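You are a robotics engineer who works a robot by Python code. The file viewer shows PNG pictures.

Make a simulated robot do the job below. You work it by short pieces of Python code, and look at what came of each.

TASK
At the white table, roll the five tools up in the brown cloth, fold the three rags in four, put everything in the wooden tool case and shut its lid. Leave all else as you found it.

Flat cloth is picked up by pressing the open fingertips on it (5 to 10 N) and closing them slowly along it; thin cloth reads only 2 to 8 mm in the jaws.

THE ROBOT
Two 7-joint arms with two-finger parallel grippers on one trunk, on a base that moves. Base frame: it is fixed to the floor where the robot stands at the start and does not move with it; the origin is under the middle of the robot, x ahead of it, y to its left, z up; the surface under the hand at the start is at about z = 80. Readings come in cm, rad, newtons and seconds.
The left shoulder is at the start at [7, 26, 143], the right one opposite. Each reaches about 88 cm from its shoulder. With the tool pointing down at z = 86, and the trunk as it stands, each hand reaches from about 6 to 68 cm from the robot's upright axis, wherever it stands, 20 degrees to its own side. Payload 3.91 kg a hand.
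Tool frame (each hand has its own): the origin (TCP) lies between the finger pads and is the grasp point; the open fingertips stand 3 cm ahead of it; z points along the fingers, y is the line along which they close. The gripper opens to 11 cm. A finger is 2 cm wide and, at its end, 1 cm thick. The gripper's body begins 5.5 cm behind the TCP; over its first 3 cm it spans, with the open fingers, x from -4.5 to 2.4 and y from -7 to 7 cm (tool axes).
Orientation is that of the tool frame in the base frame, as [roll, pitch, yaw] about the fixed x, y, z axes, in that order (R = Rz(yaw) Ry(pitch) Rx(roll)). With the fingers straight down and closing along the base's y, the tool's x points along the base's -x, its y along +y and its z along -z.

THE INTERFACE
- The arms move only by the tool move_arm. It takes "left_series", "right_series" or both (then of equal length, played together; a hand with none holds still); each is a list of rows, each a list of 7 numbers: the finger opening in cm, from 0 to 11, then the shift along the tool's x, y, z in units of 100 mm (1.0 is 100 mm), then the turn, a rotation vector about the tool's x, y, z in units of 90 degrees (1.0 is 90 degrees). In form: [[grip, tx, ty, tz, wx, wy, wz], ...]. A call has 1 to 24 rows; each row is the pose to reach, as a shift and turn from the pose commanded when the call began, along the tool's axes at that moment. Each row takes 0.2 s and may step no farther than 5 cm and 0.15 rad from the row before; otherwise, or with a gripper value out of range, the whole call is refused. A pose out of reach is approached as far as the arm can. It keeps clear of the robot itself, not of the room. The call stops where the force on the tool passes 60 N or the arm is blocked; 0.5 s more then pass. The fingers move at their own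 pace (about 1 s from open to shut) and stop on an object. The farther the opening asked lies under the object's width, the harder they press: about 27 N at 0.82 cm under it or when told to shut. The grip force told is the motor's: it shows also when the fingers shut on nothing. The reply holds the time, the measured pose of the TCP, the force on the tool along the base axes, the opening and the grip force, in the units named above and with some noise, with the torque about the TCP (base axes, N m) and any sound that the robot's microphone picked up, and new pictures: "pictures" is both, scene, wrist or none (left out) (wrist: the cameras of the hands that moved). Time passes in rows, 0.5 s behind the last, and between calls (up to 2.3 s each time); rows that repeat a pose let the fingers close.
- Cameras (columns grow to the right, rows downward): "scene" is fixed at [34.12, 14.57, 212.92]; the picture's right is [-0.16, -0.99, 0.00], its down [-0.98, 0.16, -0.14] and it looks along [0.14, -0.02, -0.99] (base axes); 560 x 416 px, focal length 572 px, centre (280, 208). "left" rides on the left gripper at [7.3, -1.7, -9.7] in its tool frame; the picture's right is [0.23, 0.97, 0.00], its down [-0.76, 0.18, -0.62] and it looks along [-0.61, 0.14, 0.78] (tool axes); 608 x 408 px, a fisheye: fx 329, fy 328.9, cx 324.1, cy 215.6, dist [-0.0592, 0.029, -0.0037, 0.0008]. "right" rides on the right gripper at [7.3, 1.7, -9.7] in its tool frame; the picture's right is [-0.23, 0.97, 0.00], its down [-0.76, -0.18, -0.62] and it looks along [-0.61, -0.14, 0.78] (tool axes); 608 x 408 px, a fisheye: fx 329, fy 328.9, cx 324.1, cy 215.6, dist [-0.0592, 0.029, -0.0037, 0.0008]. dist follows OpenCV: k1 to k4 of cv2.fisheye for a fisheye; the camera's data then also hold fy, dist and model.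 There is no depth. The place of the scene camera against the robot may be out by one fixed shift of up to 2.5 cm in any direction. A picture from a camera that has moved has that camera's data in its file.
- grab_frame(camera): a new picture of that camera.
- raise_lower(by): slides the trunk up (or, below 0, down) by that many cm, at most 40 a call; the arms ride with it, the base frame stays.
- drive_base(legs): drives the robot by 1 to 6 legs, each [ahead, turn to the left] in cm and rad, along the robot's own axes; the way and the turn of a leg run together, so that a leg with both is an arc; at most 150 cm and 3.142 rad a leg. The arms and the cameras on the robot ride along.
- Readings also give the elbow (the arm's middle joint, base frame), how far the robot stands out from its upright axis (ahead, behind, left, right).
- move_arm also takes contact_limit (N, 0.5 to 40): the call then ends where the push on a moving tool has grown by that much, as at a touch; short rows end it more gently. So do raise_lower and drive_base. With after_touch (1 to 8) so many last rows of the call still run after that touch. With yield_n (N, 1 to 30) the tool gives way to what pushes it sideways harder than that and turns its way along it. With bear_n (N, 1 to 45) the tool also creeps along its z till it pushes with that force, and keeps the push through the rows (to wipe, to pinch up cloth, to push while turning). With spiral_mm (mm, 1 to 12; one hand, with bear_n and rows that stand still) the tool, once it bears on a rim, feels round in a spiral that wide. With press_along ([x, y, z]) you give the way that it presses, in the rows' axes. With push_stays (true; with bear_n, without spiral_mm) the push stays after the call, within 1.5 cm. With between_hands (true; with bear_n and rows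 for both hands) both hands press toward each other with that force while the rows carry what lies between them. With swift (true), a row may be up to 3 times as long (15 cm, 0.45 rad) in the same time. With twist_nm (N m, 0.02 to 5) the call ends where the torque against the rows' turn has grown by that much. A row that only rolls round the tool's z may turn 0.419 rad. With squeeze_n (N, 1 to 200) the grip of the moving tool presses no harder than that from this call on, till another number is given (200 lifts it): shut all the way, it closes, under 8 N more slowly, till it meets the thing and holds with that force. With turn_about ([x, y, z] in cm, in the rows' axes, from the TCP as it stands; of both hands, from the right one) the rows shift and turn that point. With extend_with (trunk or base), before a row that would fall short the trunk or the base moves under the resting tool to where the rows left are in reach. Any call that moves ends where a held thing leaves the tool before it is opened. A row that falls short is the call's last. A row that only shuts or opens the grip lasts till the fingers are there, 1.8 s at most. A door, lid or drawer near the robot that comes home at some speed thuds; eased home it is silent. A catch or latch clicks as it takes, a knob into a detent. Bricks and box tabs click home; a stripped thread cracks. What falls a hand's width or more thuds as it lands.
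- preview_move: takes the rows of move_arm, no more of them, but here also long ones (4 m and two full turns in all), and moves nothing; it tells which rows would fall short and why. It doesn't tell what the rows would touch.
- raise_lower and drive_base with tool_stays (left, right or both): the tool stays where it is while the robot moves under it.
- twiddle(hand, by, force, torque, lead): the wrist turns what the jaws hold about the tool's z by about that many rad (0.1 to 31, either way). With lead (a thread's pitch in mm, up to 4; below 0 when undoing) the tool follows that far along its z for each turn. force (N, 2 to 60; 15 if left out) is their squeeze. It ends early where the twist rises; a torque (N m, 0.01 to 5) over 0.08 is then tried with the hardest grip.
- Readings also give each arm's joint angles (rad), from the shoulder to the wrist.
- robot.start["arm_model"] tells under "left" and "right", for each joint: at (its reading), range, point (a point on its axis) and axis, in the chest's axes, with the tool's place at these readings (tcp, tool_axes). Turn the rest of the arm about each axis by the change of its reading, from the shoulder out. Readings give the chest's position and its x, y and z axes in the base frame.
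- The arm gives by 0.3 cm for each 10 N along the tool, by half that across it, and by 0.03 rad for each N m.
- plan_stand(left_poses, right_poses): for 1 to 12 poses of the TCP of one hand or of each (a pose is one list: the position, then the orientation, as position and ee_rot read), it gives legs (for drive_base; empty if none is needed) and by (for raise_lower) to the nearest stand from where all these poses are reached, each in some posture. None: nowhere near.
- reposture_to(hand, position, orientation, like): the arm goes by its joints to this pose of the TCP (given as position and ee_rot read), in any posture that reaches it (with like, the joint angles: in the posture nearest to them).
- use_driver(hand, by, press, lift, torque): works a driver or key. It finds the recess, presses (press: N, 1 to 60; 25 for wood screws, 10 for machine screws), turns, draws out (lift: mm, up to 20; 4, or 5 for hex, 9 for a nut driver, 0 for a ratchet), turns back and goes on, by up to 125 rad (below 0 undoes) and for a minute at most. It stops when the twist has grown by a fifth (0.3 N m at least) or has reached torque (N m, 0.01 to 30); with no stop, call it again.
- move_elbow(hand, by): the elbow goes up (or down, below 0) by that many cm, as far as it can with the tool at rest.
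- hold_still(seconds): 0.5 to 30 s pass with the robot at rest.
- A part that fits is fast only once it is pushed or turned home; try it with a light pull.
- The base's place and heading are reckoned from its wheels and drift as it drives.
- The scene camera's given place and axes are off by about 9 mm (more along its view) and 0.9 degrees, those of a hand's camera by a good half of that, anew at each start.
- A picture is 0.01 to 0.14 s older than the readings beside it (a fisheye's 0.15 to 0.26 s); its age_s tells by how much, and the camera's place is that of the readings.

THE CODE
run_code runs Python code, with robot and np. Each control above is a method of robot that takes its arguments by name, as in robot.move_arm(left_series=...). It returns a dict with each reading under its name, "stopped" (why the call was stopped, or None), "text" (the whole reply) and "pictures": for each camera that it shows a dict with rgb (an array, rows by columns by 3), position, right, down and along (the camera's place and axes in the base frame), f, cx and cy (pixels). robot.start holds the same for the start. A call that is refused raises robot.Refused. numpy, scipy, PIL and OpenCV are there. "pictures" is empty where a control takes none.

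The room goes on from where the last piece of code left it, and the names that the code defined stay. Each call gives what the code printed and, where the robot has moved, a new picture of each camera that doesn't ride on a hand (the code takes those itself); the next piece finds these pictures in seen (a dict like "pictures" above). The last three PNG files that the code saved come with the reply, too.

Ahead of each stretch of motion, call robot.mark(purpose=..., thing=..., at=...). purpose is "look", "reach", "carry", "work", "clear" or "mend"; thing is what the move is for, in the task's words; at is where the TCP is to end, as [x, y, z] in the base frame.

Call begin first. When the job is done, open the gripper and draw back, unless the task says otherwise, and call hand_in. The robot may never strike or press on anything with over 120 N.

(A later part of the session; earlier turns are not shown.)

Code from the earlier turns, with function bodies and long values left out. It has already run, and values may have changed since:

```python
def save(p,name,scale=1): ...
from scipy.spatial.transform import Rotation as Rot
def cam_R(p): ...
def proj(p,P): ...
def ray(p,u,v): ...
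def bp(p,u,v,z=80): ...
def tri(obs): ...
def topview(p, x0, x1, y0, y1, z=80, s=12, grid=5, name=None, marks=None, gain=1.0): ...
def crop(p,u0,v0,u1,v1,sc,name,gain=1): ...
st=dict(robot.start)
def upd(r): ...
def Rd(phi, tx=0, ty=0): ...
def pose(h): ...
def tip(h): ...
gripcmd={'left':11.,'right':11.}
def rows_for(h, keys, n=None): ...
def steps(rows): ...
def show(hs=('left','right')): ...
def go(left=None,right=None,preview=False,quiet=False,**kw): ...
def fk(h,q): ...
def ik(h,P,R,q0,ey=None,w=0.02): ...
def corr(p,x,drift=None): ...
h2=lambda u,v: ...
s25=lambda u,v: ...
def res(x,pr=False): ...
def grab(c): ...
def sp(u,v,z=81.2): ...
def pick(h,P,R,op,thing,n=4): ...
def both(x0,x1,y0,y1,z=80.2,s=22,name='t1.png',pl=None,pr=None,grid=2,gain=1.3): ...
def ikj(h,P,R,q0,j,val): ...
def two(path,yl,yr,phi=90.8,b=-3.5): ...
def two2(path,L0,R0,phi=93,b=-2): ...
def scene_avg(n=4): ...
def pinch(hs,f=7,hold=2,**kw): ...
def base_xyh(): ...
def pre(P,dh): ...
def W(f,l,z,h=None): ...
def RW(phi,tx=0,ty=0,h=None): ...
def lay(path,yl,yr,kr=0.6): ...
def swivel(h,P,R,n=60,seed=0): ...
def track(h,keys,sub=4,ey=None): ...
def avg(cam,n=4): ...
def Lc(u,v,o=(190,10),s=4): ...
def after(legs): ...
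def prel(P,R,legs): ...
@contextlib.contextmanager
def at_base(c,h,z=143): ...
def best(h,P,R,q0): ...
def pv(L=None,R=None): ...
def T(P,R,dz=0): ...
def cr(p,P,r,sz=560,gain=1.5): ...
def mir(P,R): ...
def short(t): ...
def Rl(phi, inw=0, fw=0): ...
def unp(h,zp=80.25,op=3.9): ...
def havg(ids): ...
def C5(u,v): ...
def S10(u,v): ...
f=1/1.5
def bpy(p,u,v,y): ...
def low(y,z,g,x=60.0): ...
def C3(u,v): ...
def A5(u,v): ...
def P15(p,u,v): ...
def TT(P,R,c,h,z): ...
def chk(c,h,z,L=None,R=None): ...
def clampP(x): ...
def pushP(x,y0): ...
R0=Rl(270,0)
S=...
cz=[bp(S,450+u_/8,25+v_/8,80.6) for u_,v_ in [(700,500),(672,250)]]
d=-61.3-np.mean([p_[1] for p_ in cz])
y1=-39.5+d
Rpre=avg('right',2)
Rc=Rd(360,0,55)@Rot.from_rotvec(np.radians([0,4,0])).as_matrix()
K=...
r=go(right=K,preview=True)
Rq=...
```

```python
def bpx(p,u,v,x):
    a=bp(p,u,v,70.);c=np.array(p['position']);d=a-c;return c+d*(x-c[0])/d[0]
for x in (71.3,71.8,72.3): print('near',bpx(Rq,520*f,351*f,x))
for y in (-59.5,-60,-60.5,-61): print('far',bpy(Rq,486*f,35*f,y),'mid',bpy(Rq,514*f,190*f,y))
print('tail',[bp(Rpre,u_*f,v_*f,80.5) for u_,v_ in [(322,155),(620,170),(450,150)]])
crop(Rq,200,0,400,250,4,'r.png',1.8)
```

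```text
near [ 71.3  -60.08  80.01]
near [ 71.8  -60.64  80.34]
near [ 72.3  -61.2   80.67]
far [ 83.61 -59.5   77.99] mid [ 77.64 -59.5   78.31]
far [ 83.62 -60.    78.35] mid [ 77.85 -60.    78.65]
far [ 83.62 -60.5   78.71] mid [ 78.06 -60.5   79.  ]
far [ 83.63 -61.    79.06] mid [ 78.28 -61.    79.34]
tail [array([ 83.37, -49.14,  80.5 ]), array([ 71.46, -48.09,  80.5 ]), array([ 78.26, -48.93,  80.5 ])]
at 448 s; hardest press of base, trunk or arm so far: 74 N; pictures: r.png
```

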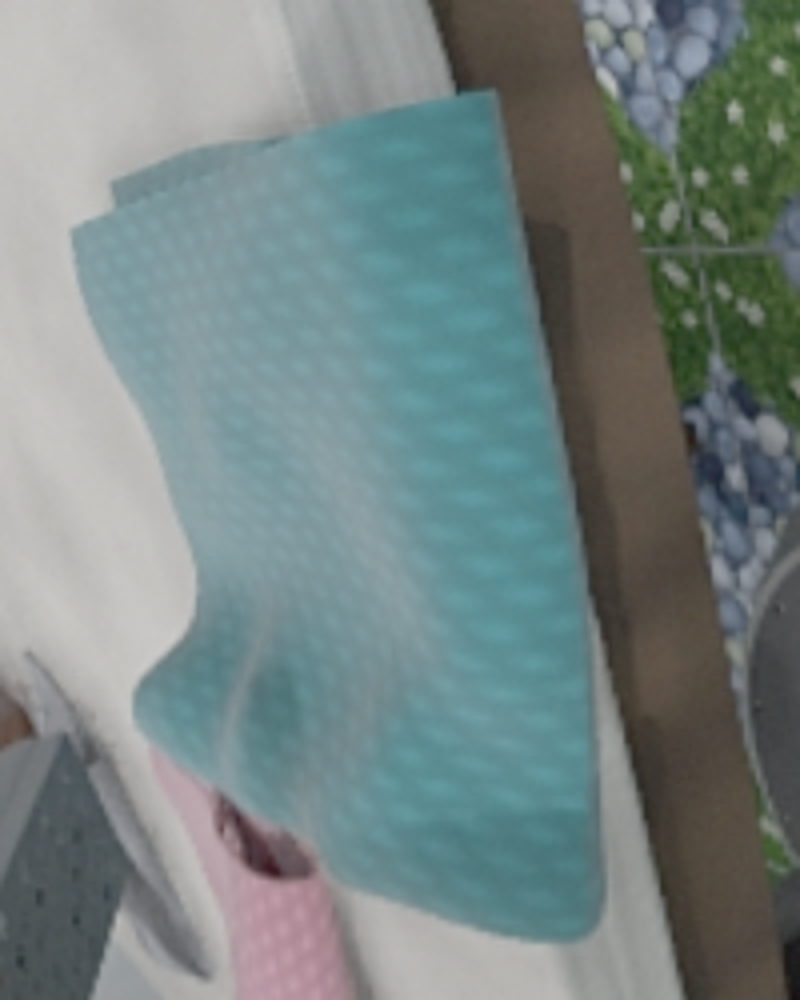

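```python
X=77.0;u=np.array([0,np.cos(np.radians(55)),np.sin(np.radians(55))])
K=[(3,low(-62.6,76.6,7.5,X),Rc,7.5),(6,low(-58.45,76.3,7.5,X),Rc,7.5),(7,low(-58.35,77.0,7.5,X),Rc,7.5),(9,low(-58.4,79.2,7.5,X),Rc,7.5),(11,low(-58.3,80.95,7.5,X),Rc,7.5),(13,low(-56.3,81.15,7.5,X),Rc,7.5)]
r=go(right=K,preview=True)
if 'every row is in reach' in r['text']:
    robot.mark(purpose='reach',thing='teal rag',at=[77,-56.6,86])
    go(right=K)
    Rq=avg('right',3);save(Rq,'r.png',1.5);crop(Rq,330,0,500,290,4,'l.png',1.9)
```

```text
13 rows [(np.float64(1.74), np.float64(0.002))] every row is in reach
t 451.1 13 rows; stopped: None ["right joints allow a turn about the tool's z of: [4.712, -2.443]", 'hardest press of base, trunk or arm so far: 74 N', 'stops so far: 1'] wall 4s
right tip [ 76.96 -54.09  84.26] F [0.2, 0.8, -0.7] open 7.46 grip 0.0 q [ 1.28  0.75 -1.98  1.18 -0.38  0.86 -0.92] elb [53.0, -76.5, 117.2]
at 451 s; hardest press of base, trunk or arm so far: 74 N; pictures: scene, r.png, l.png
```

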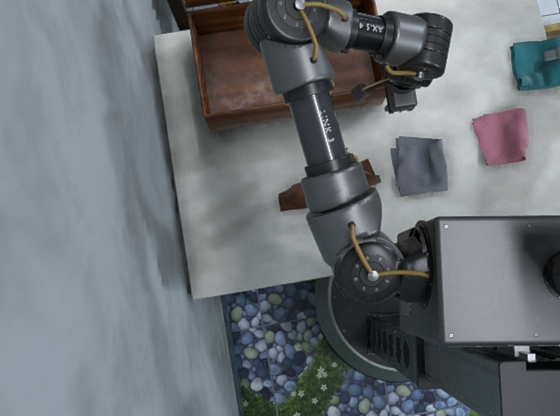

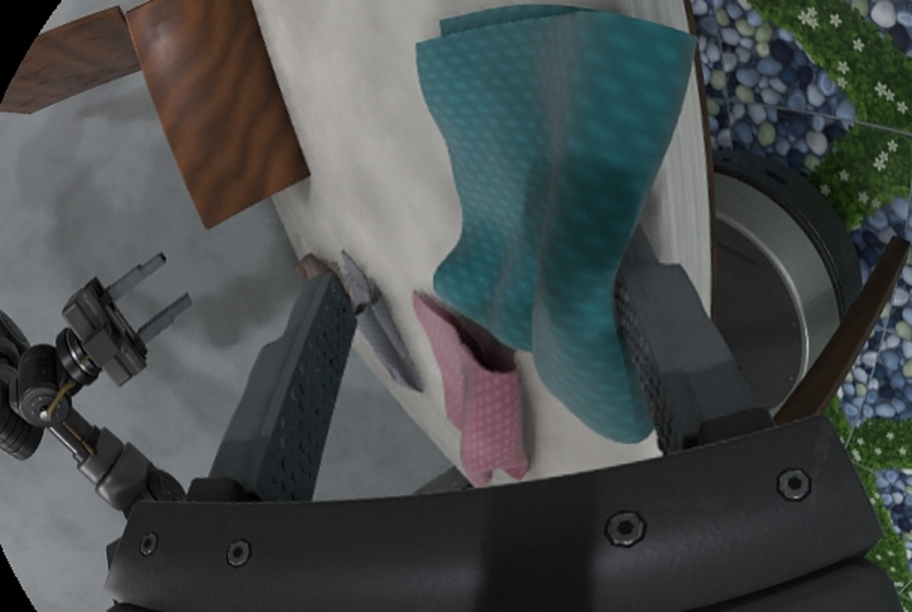

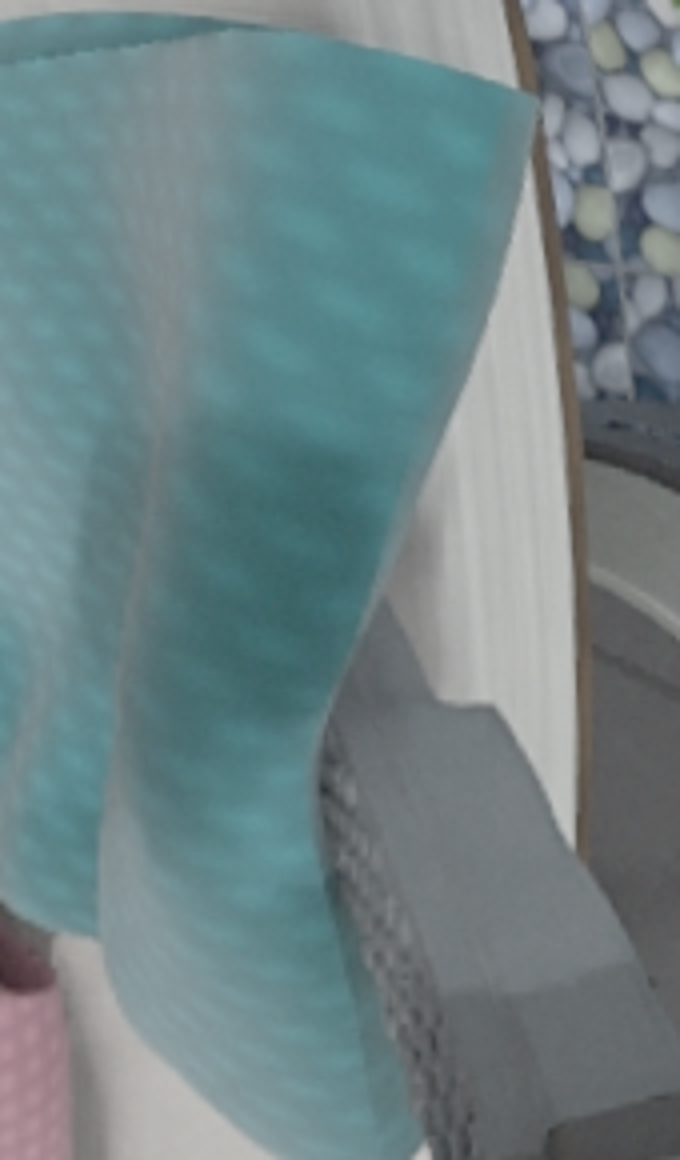

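```python
K=[(1,low(-56.4,81.5,6.0,X),Rc,6.0),(2,low(-56.6,81.8,4.5,X),Rc,4.5),(3,low(-56.8,82.0,3.0,X),Rc,3.0),(4,low(-56.9,82.1,1.4,X),Rc,1.4),(5,low(-56.9,82.2,0.7,X),Rc,0),(6,None,None,0)]
robot.mark(purpose='reach',thing='teal rag',at=[77,-59.2,84.2])
go(right=K)
Rq=avg('right',3);save(Rq,'r.png',1.5);crop(Rq,230,60,400,260,5,'l.png',1.9)
```

```text
t 452.5 6 rows; stopped: None ["right joints allow a turn about the tool's z of: [4.887, -2.618]", 'hardest press of base, trunk or arm so far: 74 N', 'stops so far: 1'] wall 4s
right tip [ 77.02 -56.76  82.45] F [0.1, 1.1, -0.8] open 0.34 grip 26.3 q [ 1.26  0.73 -2.01  1.07 -0.36  0.94 -0.97] elb [53.1, -76.0, 116.3]
at 453 s; hardest press of base, trunk or arm so far: 74 N; pictures: scene, r.png, l.png
```

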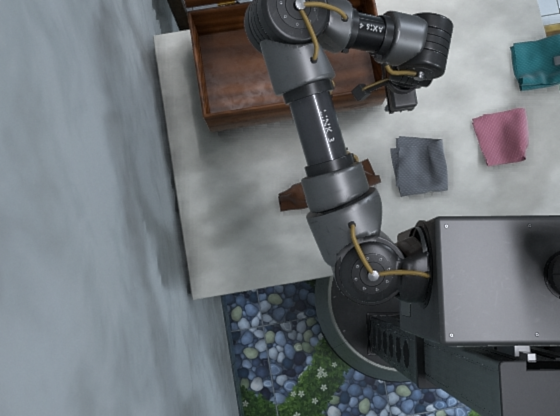

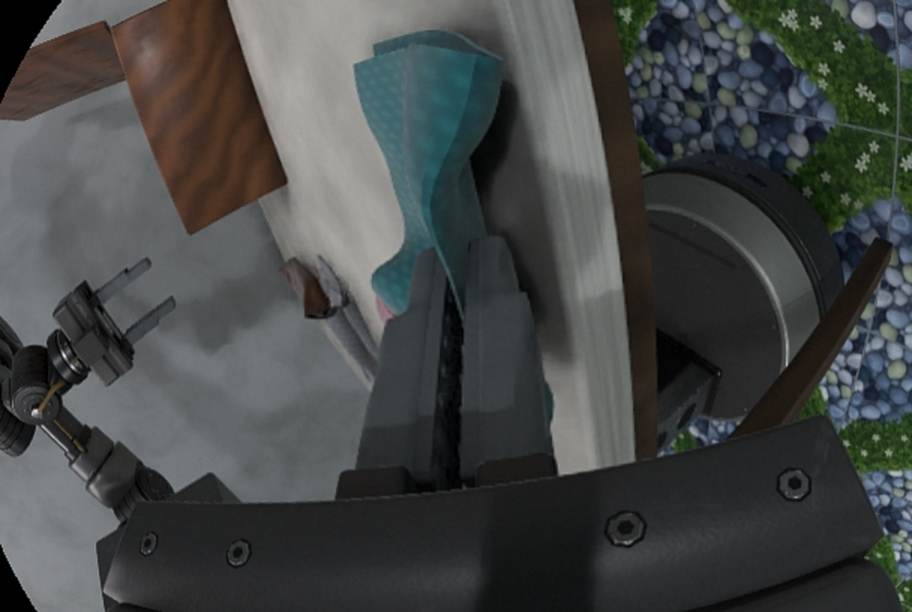

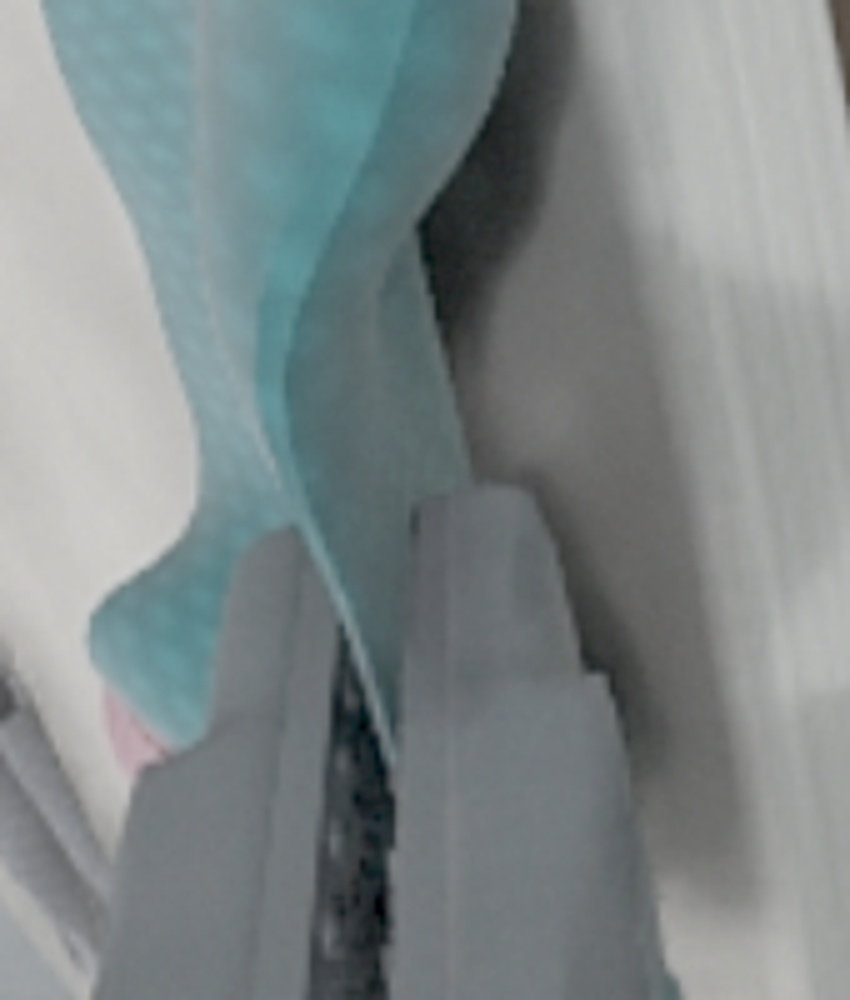

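```python
qs=np.array(st['left_joint angles'])
for (fw,la,z,ln) in [(42,16,94,40),(44,14,93,35),(40,18,93,45)]:
    P=W(fw,la,z);R=RW(70,0,0);R=Rot.from_rotvec(np.radians(-ln)*np.array([-np.sin(np.radians(base_xyh()[1])),np.cos(np.radians(base_xyh()[1])),0])).as_matrix()@R
    o=swivel('left',P,R,n=40);o=o[np.argsort(o[:,2])];print((fw,la,z,ln),np.round(P,1));print(o[:len(o)//2+1:max(1,len(o)//10)])
```

```text
(42, 16, 94, 40) [ 69.  -12.4  94. ]
[[40.3   5.15 89.2   0.03  0.12 -0.38  2.51 -0.48 -1.88 -1.09]
 [40.3   5.15 89.2   0.03  0.12 -0.38  2.51 -0.48 -1.88 -1.09]
 [41.92  7.45 89.67  0.07  0.19 -0.46  2.51 -0.4  -1.89 -1.06]
 [42.17  7.78 89.76  0.08  0.2  -0.47  2.51 -0.39 -1.89 -1.05]
 [45.97 12.   91.5   0.18  0.34 -0.66  2.51 -0.23 -1.91 -0.98]
 [47.64 13.48 92.47  0.23  0.39 -0.74  2.51 -0.16 -1.91 -0.95]]
(44, 14, 93, 35) [ 70.8 -14.6  93. ]
[[ 42.16   1.45  89.38   0.1    0.03  -0.37   2.4   -0.45  -1.94  -1.16]
 [ 40.2   -2.36  89.39   0.05  -0.09  -0.25   2.4   -0.6   -1.93  -1.18]
 [ 45.47   6.22  90.28   0.17   0.18  -0.55   2.4   -0.24  -1.95  -1.12]
 [ 37.38 -12.52  91.92   0.02  -0.4    0.08   2.41  -1.01  -1.91  -1.24]
 [ 51.87  12.23  93.85   0.36   0.38  -0.89   2.4    0.11  -1.95  -1.07]
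 [ 65.71  15.08 107.18   0.98   0.54  -1.78   2.4    0.83  -1.92  -0.96]
 [ 72.18  -7.23 131.52   1.75  -0.06  -2.3    2.42  -1.47  -0.8    2.25]
 [ 72.18  -7.23 131.52   1.75  -0.06  -2.3    2.42  -1.47  -0.8    2.25]]
Traceback (most recent call last):
  File "code176", line 4, in <module>
    o=swivel('left',P,R,n=40);o=o[np.argsort(o[:,2])];print((fw,la,z,ln),np.round(P,1));print(o[:len(o)//2+1:max(1,len(o)//10)])
                                             ~^^^^^
IndexError: too many indices for array: array is 1-dimensional, but 2 were indexed
at 453 s; hardest press of base, trunk or arm so far: 74 N; pictures: none, as the robot has not moved
```

```python
K=[(3,np.array([77,-55.3,86]),Rd(360,2,44),0),(7,np.array([76.2,-51,91.5]),Rd(352,4,26),0),(11,np.array([73.8,-45.5,93.5]),Rd(335,6,10),0)]
r=go(right=K,preview=True)
if 'every row is in reach' in r['text']:
    robot.mark(purpose='carry',thing='teal rag',at=[73.5,-46,109.8])
    go(right=K)
    Rq=avg('right',2);save(Rq,'r.png',1.5);Lq=avg('left',2);save(Lq,'l.png',1.5)
```

```text
11 rows [(np.float64(2.15), np.float64(0.118))] every row is in reach
t 455.1 11 rows; stopped: None ["right joints allow a turn about the tool's z of: [2.967, -3.142]", 'hardest press of base, trunk or arm so far: 74 N', 'stops so far: 1'] wall 12s
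right tip [ 73.81 -45.47  93.5 ] F [-0.3, 0.5, -0.3] open 0.34 grip 27.3 q [ 1.75  0.51 -2.03  1.89 -0.97 -0.01  0.08] elb [60.1, -69.6, 131.5]
at 456 s; hardest press of base, trunk or arm so far: 74 N; pictures: scene, r.png, l.png
```

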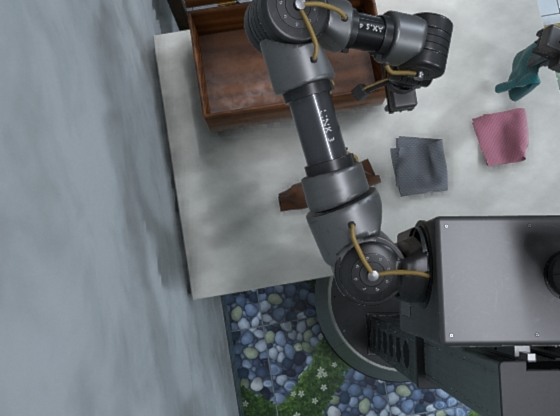

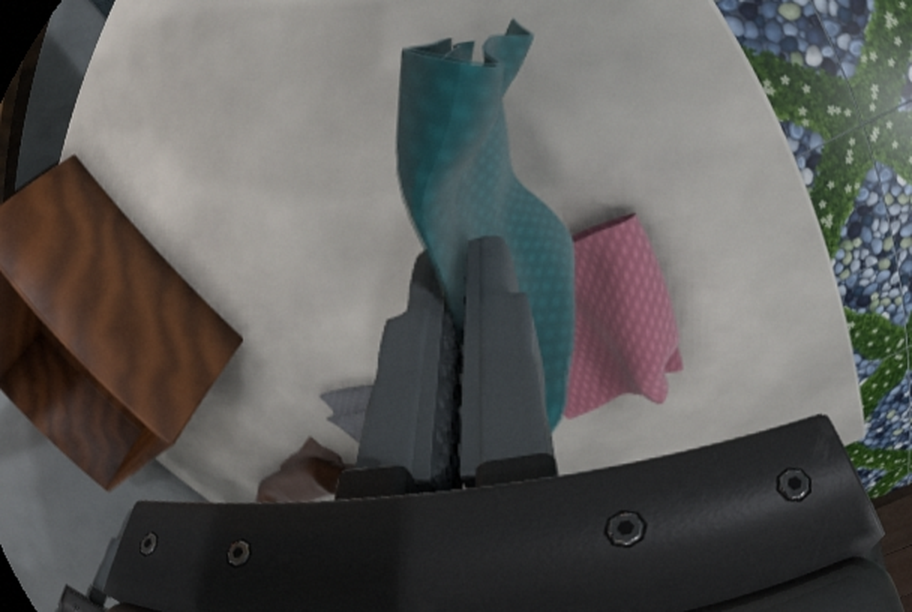

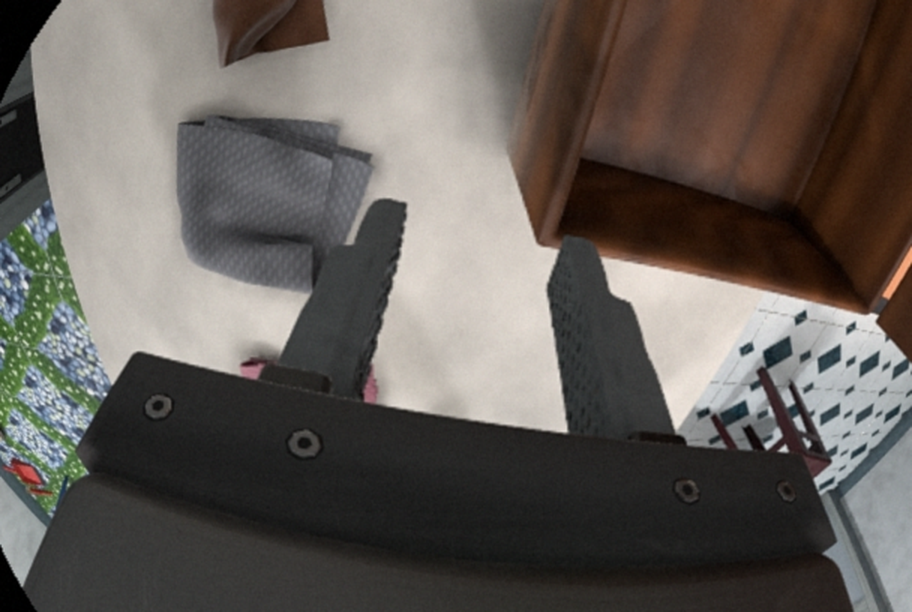

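```python
c,h=base_xyh()
PLp=W(41,16,99);RLp=RW(66,30,0)
with at_base(c,h,140):
    qe,e,el=ik('left',PLp-3*RLp[:,2],RLp,np.array([0.1,0.15,-0.5,2.1,-0.3,-1.8,-1.1]));print(qe,e,el)
    qs=np.array(st['left_joint angles'])
    for s_ in np.linspace(0,1,11):
        p,R,pts=fk('left',qs+(qe-qs)*s_);print(round(s_,2),np.round(p+3*R[:,2],1),'z',np.round(R[:,2],2),'elb',np.round(pts[3]),'wr',np.round(pts[5]))
```

```text
[-0.01  0.23 -0.49  2.33 -0.3  -1.77 -1.16] 6.357226200800329e-06 [ 39.29   9.41 102.85]
0.0 [ 70.  -12.  111.2] z [ 0.08  0.   -1.  ] elb [ 72.   9. 149.] wr [ 68. -12. 133.]
0.1 [ 67.  -20.5 109.1] z [ 0.05 -0.26 -0.97] elb [ 73.   9. 143.] wr [ 66. -15. 130.]
0.2 [ 64.1 -28.1 109.3] z [ 0.03 -0.5  -0.87] elb [ 73.   8. 137.] wr [ 63. -17. 128.]
0.3 [ 62.4 -34.  111.4] z [ 0.05 -0.69 -0.72] elb [ 72.   7. 130.] wr [ 61. -19. 127.]
0.4 [ 62.5 -37.8 114.2] z [ 0.14 -0.82 -0.56] elb [ 70.   7. 124.] wr [ 60. -20. 127.]
0.5 [ 64.6 -39.  116.4] z [ 0.28 -0.85 -0.44] elb [ 67.   7. 119.] wr [ 58. -20. 126.]
0.6 [ 67.9 -37.5 117. ] z [ 0.45 -0.81 -0.39] elb [ 63.   7. 114.] wr [ 58. -20. 125.]
0.7 [ 71.1 -33.6 115.1] z [ 0.6  -0.68 -0.42] elb [ 58.   8. 109.] wr [ 58. -19. 124.]
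0.8 [ 73.  -27.6 110.9] z [ 0.68 -0.5  -0.54] elb [ 52.   8. 106.] wr [ 58. -17. 123.]
0.9 [ 72.2 -20.2 105.1] z [ 0.65 -0.28 -0.71] elb [ 46.   9. 104.] wr [ 58. -14. 121.]
1.0 [ 68.1 -12.2  99. ] z [ 0.5  -0.07 -0.87] elb [ 39.   9. 103.] wr [ 57. -11. 118.]
at 456 s; hardest press of base, trunk or arm so far: 74 N; pictures: none, as the robot has not moved
```

```python
def body(h,q):
    p,R,pts=fk(h,q);B=[p+3*R[:,2],p,p-8*R[:,2]]
    B+=[p+R@np.array([a,b,-7]) for a in(-4.5,2.4) for b in(-6,6)]+[p+R@np.array([7.3,0,-9.7]),pts[6],pts[5],pts[4],(pts[4]+pts[3])/2,pts[3]]
    return np.array(B)
qr=np.array(st['right_joint angles'])
with at_base(c,h,140):
    BR=body('right',qr)
    for fw,la,z,ph,tx,ty,j3 in [(41,16,99,66,30,0,-0.5),(38,19,98,66,30,0,-0.5),(36,19,97,80,28,8,-0.6),(34,19,96,80,28,10,-0.6),(34,19,96,80,28,10,-0.9),(32,19,95,80,26,10,-0.9)]:
        P=W(fw,la,z);R=RW(ph,tx,ty)
        qe,e,el=ikj('left',P-3*R[:,2],R,np.array([0.1,0.15,j3,2.1,-0.3,-1.8,-1.1]),2,j3)
        ds=[];ys=[]
        for s_ in np.linspace(0,1,21):
            B=body('left',qs+(qe-qs)*s_);ds.append(np.linalg.norm(B[:,None]-BR[None],axis=2).min());ys.append(B[0,1])
        print((fw,la,z,ph,tx,ty),np.round(qe,2),round(e,2),np.round(el),'min d %.1f'%min(ds),'min y %.1f'%min(ys))
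```

```text
(41, 16, 99, 66, 30, 0) [ 0.    0.24 -0.5   2.33 -0.28 -1.77 -1.16] 0.0 [ 40.  10. 103.] min d 4.2 min y -38.8
(38, 19, 98, 66, 30, 0) [-0.1   0.36 -0.5   2.4  -0.21 -1.7  -1.18] 0.0 [ 37.  14. 104.] min d 6.9 min y -37.1
(36, 19, 97, 80, 28, 8) [-0.04  0.37 -0.6   2.39 -0.46 -1.87 -0.64] 0.0 [ 39.  14. 104.] min d 9.8 min y -35.0
(34, 19, 96, 80, 28, 10) [-0.07  0.35 -0.6   2.39 -0.63 -1.9  -0.49] 0.0 [ 37.  14. 104.] min d 12.0 min y -34.1
(34, 19, 96, 80, 28, 10) [ 0.1   0.51 -0.9   2.38 -0.35 -1.91 -0.45] 0.0 [ 43.  18. 106.] min d 13.1 min y -31.5
(32, 19, 95, 80, 26, 10) [ 0.05  0.51 -0.9   2.39 -0.37 -1.91 -0.43] 0.0 [ 42.  18. 106.] min d 13.3 min y -31.3
at 456 s; hardest press of base, trunk or arm so far: 74 N; pictures: none, as the robot has not moved
```

```python
robot.mark(purpose='carry',thing='teal rag',at=[86,-11.5,110])
r=upd(robot.raise_lower(by=13.4));print(r['stopped'],st['chest position'])
P=W(35,19,97);R=RW(76,32,6)
qe,e,el=ikj('left',P-3*R[:,2],R,np.array([0.05,0.4,-0.7,2.3,-0.4,-1.8,-0.7]),2,-0.7);print(qe,e,el)
r=upd(robot.reposture_to(hand='left',position=list(map(float,P-3*R[:,2])),orientation=list(map(float,Rot.from_matrix(R).as_euler('xyz'))),like=list(map(float,qe))))
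print(r['stopped']);show(['left','right']);print(st['stands out'])
ok=st['left_joint angles'][0]<0.6 and not r['stopped']
if ok:
    r=upd(robot.drive_base(legs=[[0,float(np.radians(56))],[8.8,float(np.radians(-24))]]));print(r['text']);show(['left','right']);print(base_xyh())
    Rq=avg('right',2);save(Rq,'r.png',1.5);Lq=avg('left',2);save(Lq,'l.png',1.5)
```

```text
None [25.28, -22.39, 139.88]
[-0.01  0.47 -0.7   2.42 -0.54 -1.81 -0.49] 1.8279248481983125e-14 [ 40.    17.39 105.26]
None
left tip [62.59 -8.41 97.04] F [0.1, -1.2, -0.1] open 4.51 grip 0.0 q [-0.01  0.48 -0.7   2.42 -0.55 -1.8  -0.48] elb [40.0, 17.5, 105.5]
right tip [ 73.81 -45.49 106.93] F [-0.1, 0.6, -0.2] open 0.34 grip 27.0 q [ 1.76  0.5  -2.05  1.9  -0.96 -0.    0.1 ] elb [60.1, -69.5, 145.3]
[59.0, 28.0, 49.0, 49.0]
time: 467.1
left_position: [55.42, 13.19, 99.58]
left_ee_rot: [2.618, -0.223, 1.798]
left_force: [-0.1, -0.7, -0.2]
left_wrist_torque: [0.09, -0.02, 0.05]
left_opening: 4.51
left_grasp_force: 0.0
left_joint angles: [-0.009, 0.473, -0.7, 2.421, -0.534, -1.806, -0.494]
left_elbow: [24.0, 24.3, 105.4]
right_position: [85.66, -12.31, 109.91]
right_ee_rot: [-2.943, -0.023, 0.108]
right_force: [-0.5, 0.7, -0.4]
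right_wrist_torque: [-0.08, -0.07, 0.02]
right_opening: 0.34
right_grasp_force: 27.2
right_joint angles: [1.763, 0.501, -2.044, 1.895, -0.962, 0.002, 0.096]
right_elbow: [86.6, -39.19, 145.3]
trunk travel left (down, up): [-91.1, 2.9]
robot x, y, heading: [32.05, -17.39, 0.412]
stands out: [59.0, 28.0, 49.0, 49.0]
chest position: [32.13, -17.28, 140.06]
chest axes: [[0.9174, 0.398, 0.0004], [-0.398, 0.9174, -0.0003], [-0.0005, 0.0001, 1.0]]
hardest press of base, trunk or arm so far: 74 N
stops so far: 1
left tip [56.75 14.09 97.05] F [-0.1, -0.7, -0.2] open 4.51 grip 0.0 q [-0.01  0.47 -0.7   2.42 -0.53 -1.81 -0.49] elb [24.0, 24.3, 105.4]
right tip [ 85.66 -11.71 106.97] F [-0.5, 0.7, -0.4] open 0.34 grip 27.2 q [ 1.76  0.5  -2.04  1.9  -0.96  0.    0.1 ] elb [86.6, -39.19, 145.3]
(array([ 32.13, -17.28]), np.float64(23.452875635706775))
at 468 s; hardest press of base, trunk or arm so far: 74 N; pictures: scene, r.png, l.png
```

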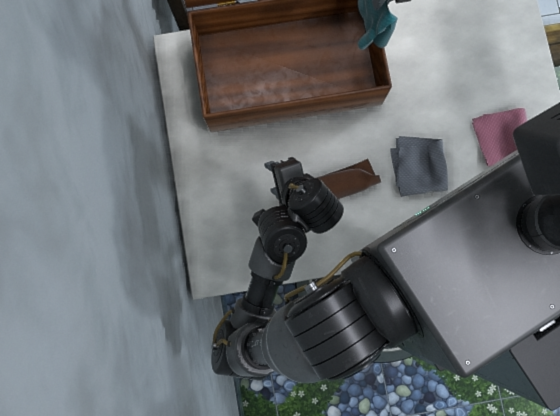

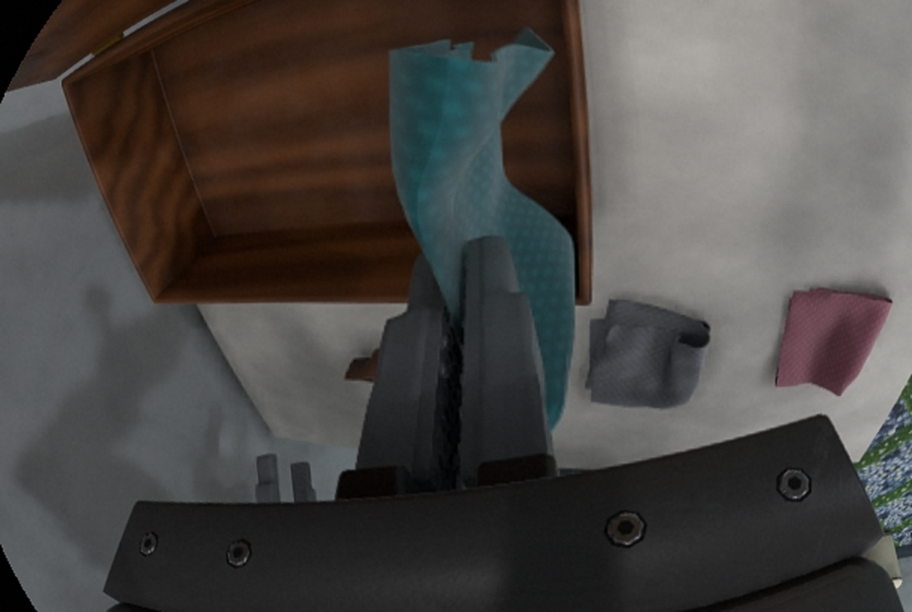

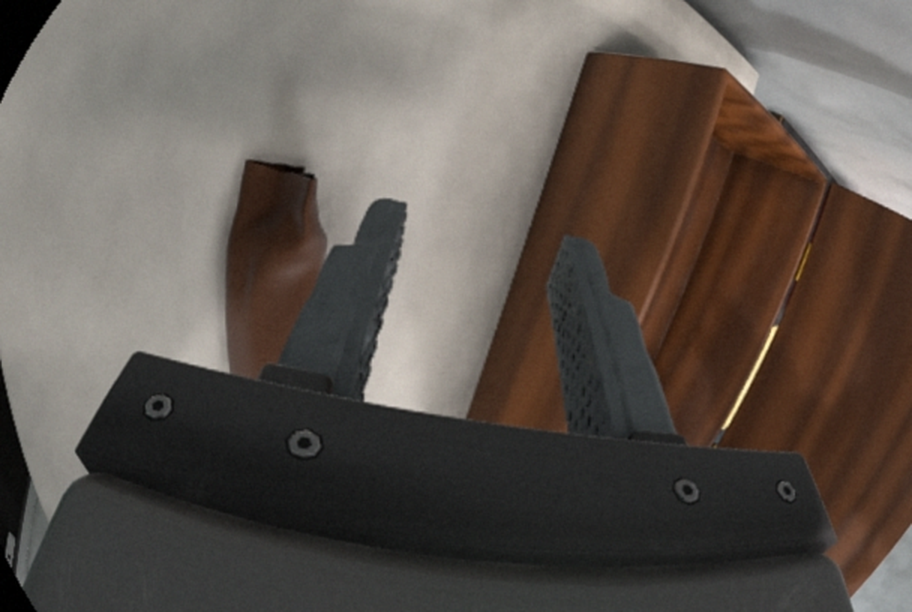

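```python
print('near-left rim',tri([(Rq,155*f,302*f),(Lq,727*f,68*f)]))
print('far-left rim',tri([(Rq,62*f,80*f),(Lq,831*f,183*f)]))
print('near-right rim',bp(Rq,591*f,303*f,92.0),'near-left',bp(Rq,155*f,302*f,92.0),'far-left',bp(Rq,62*f,80*f,92.0))
print('floor',[bp(Rq,u_*f,v_*f,81) for u_,v_ in [(213,236),(153,52)]])
print('near-left bottom',bp(Lq,588*f,52*f,80),tri([(Lq,588*f,52*f),(Rq,195*f,303*f)]))
S=scene_avg();print('scene',[bp(S,u_,v_,92) for u_,v_ in [(204,116),(391,86)]])
print('rag bottom',tri([(Rq,528*f,28*f),(S,383,0)]) if False else '')
crop(S,335,0,415,70,10,'s.png',1.6)
```

```text
near-left rim (array([73.1 , 26.57, 92.05]), [np.float64(0.52), np.float64(0.52)])
far-left rim (array([97.55, 26.57, 92.65]), [np.float64(0.61), np.float64(0.61)])
near-right rim [ 73.47 -15.27  92.  ] near-left [73.23 25.71 92.  ] far-left [97.48 26.48 92.  ]
floor [array([74.24, 25.06, 81.  ]), array([96.55, 25.21, 81.  ])]
near-left bottom [73.28 26.78 80.  ] (array([68.75, 25.5 , 86.22]), [np.float64(0.96), np.float64(0.96)])
scene [array([73.32, 26.3 , 92.  ]), array([ 73.67, -15.14,  92.  ])]
rag bottom
at 468 s; hardest press of base, trunk or arm so far: 74 N; pictures: s.png
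```

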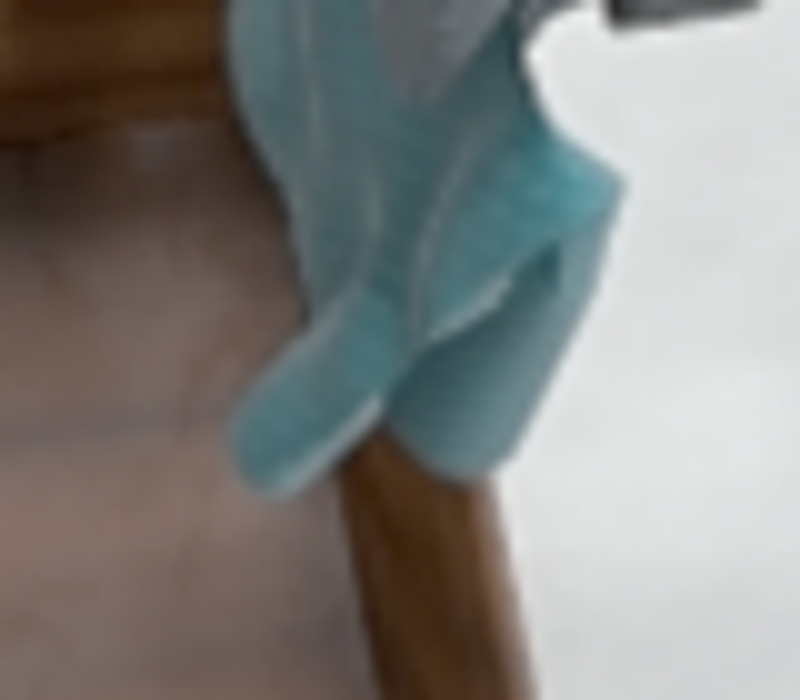

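```python
K1=[(4,np.array([83.8,0,106]),Rd(363,3,14),0),(8,np.array([82,13,104]),Rd(361,2,20),0),(11,np.array([81.5,19.8,100.5]),Rd(360,2,25),0),(14,np.array([81.4,22.3,95]),Rd(360,2,28),0),(16,np.array([81.4,22.5,92.3]),Rd(360,2,30),0)]
K2=[(3,np.array([81.4,19.5,89.6]),Rd(360,2,33),0),(6,np.array([81.4,16,86]),Rd(360,2,36),0),(9,np.array([81.4,13.5,82.6]),Rd(360,2,38),0)]
track('right',K1+K2)
r=go(right=K1,preview=True)
print(pv(None,[(k[1],k[2]) for k in K1+K2]))
if 'every row is in reach' in r['text']:
    robot.mark(purpose='carry',thing='teal rag',at=[81.3,11.7,85])
    go(right=K1)
    Rq=avg('right',2);save(Rq,'r.png',1.5);S=scene_avg();crop(S,180,0,330,130,6,'s.png',1.6)
```

```text
[ 83.8   0.  106. ] q [ 1.7   0.22 -1.99  1.7  -0.95 -0.05  0.26] e 0.00 elb [ 85.4 -28.6 143.7]
[ 82.  13. 104.] q [ 1.6  -0.05 -1.96  1.32 -0.86  0.01  0.23] e 0.00 elb [ 81.6 -19.2 140. ]
[ 81.5  19.8 100.5] q [ 1.49 -0.2  -1.99  1.03 -0.75  0.04  0.15] e 0.00 elb [ 78.2 -14.6 135.8]
[81.4 22.3 95. ] q [ 1.35 -0.29 -2.06  0.79 -0.62  0.09  0.05] e 0.00 elb [ 75.1 -12.5 130.9]
[81.4 22.5 92.3] q [ 1.28 -0.3  -2.09  0.71 -0.55  0.1   0.01] e 0.00 elb [ 74.2 -12.6 128.5]
[81.4 19.5 89.6] q [ 1.24 -0.17 -2.09  0.88 -0.44 -0.01 -0.01] e 0.00 elb [ 76.8 -16.4 126.7]
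[81.4 16.  86. ] q [ 1.17 -0.07 -2.12  0.97 -0.3  -0.06 -0.07] e 0.00 elb [ 78.  -20.1 124. ]
[81.4 13.5 82.6] q [ 1.1  -0.02 -2.14  0.95 -0.19 -0.05 -0.14] e 0.00 elb [ 77.7 -22.2 121.4]
16 rows [(np.float64(3.44), np.float64(0.032))] every row is in reach
every row is in reach
t 471.3 16 rows; stopped: None ["right joints allow a turn about the tool's z of: [3.84, -3.491]", 'hardest press of base, trunk or arm so far: 74 N', 'stops so far: 1'] wall 13s
right tip [81.44 22.51 92.33] F [-0.3, 0.8, -0.4] open 0.34 grip 26.7 q [ 1.27 -0.29 -2.04  0.72 -0.57  0.08 -0.03] elb [74.4, -12.8, 128.2]
at 471 s; hardest press of base, trunk or arm so far: 74 N; pictures: scene, r.png, s.png
```

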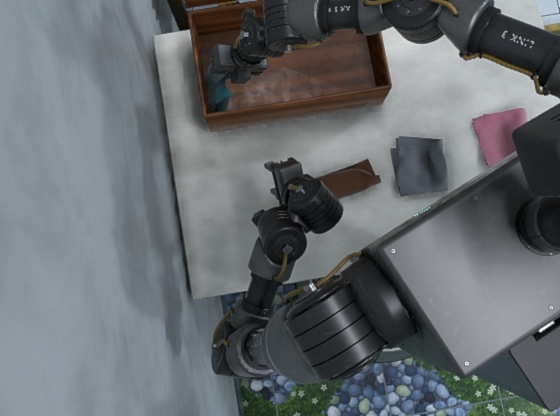

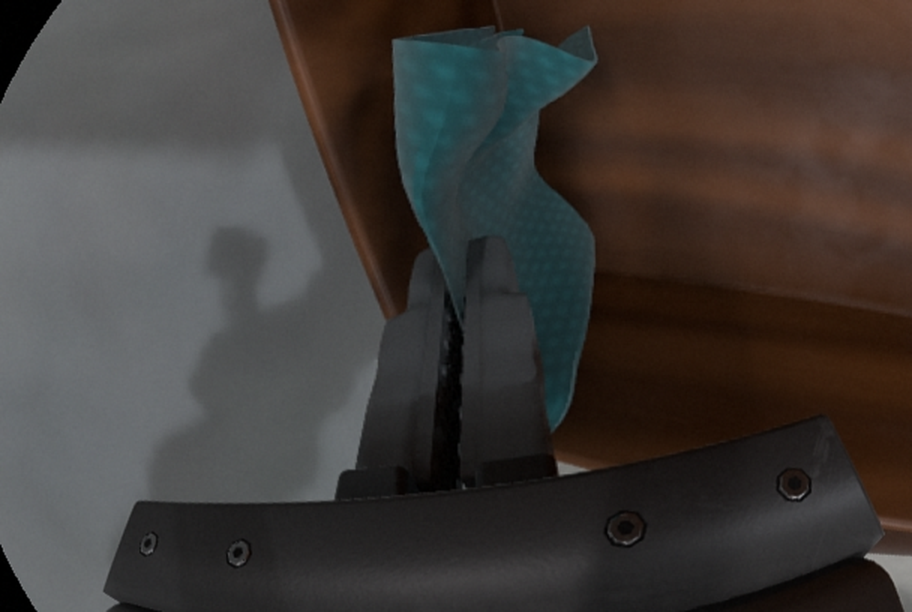

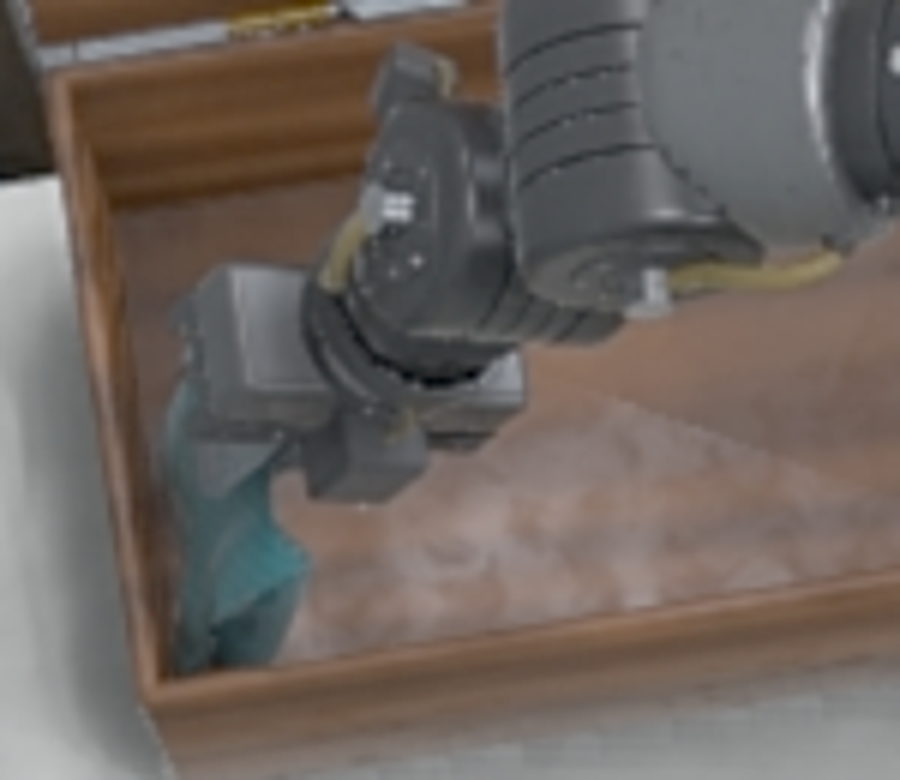

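```python
K2=[(2,np.array([81.4,21.3,90.6]),Rd(360,2,32),0),(4,np.array([81.4,18.3,89.2]),Rd(360,2,34),0),(7,np.array([81.4,15.2,86]),Rd(360,2,37),0),(10,np.array([81.4,13.2,82.9]),Rd(360,2,39),0)]
go(right=K2)
Rq=avg('right',2);save(Rq,'r.png',1.5);S=scene_avg();crop(S,180,0,330,130,6,'s.png',1.6)
```

```text
t 473.8 10 rows; stopped: None ["right joints allow a turn about the tool's z of: [4.538, -3.142]", 'hardest press of base, trunk or arm so far: 74 N', 'stops so far: 1'] wall 9s
right tip [81.32 13.21 82.9 ] F [-0.5, 1.1, -0.1] open 0.34 grip 26.9 q [ 1.09  0.01 -2.11  0.98 -0.19 -0.07 -0.17] elb [78.1, -23.1, 121.2]
at 474 s; hardest press of base, trunk or arm so far: 74 N; pictures: scene, r.png, s.png
```

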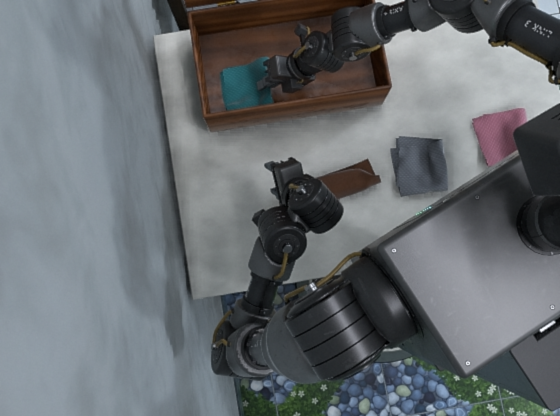

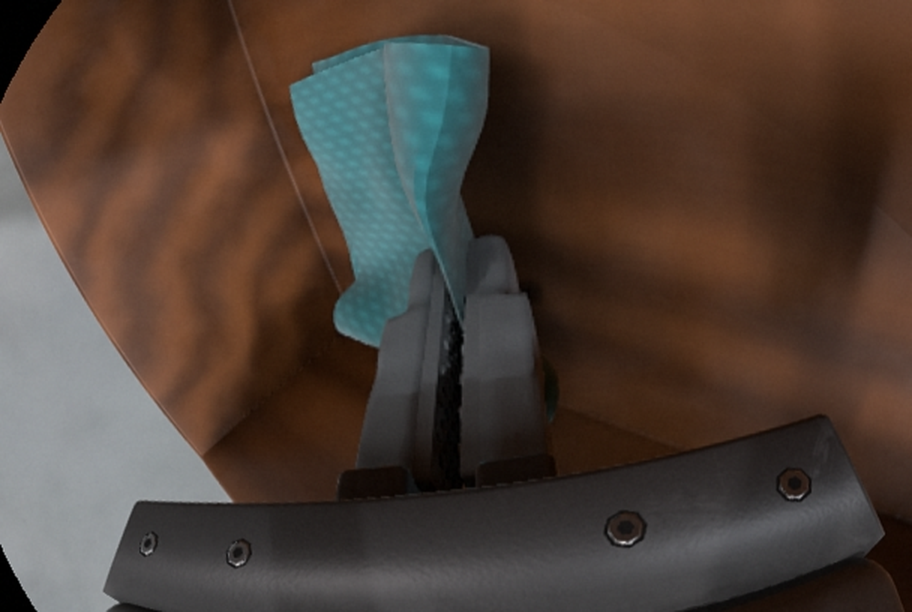

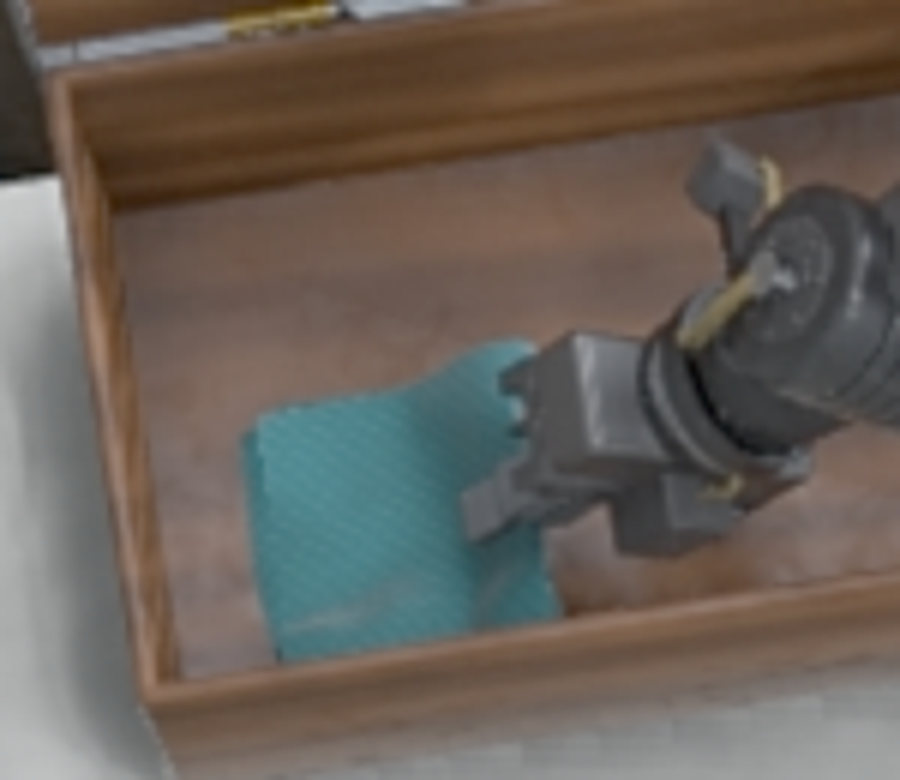

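```python
X=81.4
K=[(1,np.array([X,13.0,82.9]),None,1.5),(2,np.array([X,12.4,82.9]),None,1.9),(5,np.array([X,8.6,82.9]),Rd(360,2,32),1.9),(7,np.array([X-0.3,7.8,82.0]),Rd(360,2,24),0),(8,np.array([X-0.3,8.3,81.8]),Rd(360,2,22),0),(12,np.array([X-0.3,12.0,81.75]),Rd(360,2,20),0),(14,np.array([X,10.6,83.5]),Rd(360,2,19),1.5),(17,np.array([X,7,92]),Rd(358,2,14),3),(19,np.array([80,3,97]),Rd(352,2,10),4)]
r=go(right=K,preview=True)
if 'every row is in reach' in r['text']:
    robot.mark(purpose='clear',thing='teal rag',at=[80,2.5,100])
    go(right=K)
    Rq=avg('right',2);save(Rq,'r.png',1.5);S=scene_avg();crop(S,180,0,330,130,6,'s.png',1.6)
    topview(Rq,70,100,-16,28,z=81.5,s=16,grid=2,name='t1.png',gain=1.6)
```

```text
19 rows [(np.float64(3.65), np.float64(0.071))] every row is in reach
t 478.1 19 rows; stopped: None ["right joints allow a turn about the tool's z of: [2.793, -3.665]", 'hardest press of base, trunk or arm so far: 74 N', 'stops so far: 1'] wall 8s
right tip [80.03  2.93 97.01] F [-0.6, 0.2, -0.3] open 4.0 grip 0.1 q [ 1.47  0.08 -1.94  1.51 -1.02 -0.16  0.39] elb [83.6, -23.5, 135.2]
at 478 s; hardest press of base, trunk or arm so far: 74 N; pictures: scene, r.png, s.png, t1.png
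```

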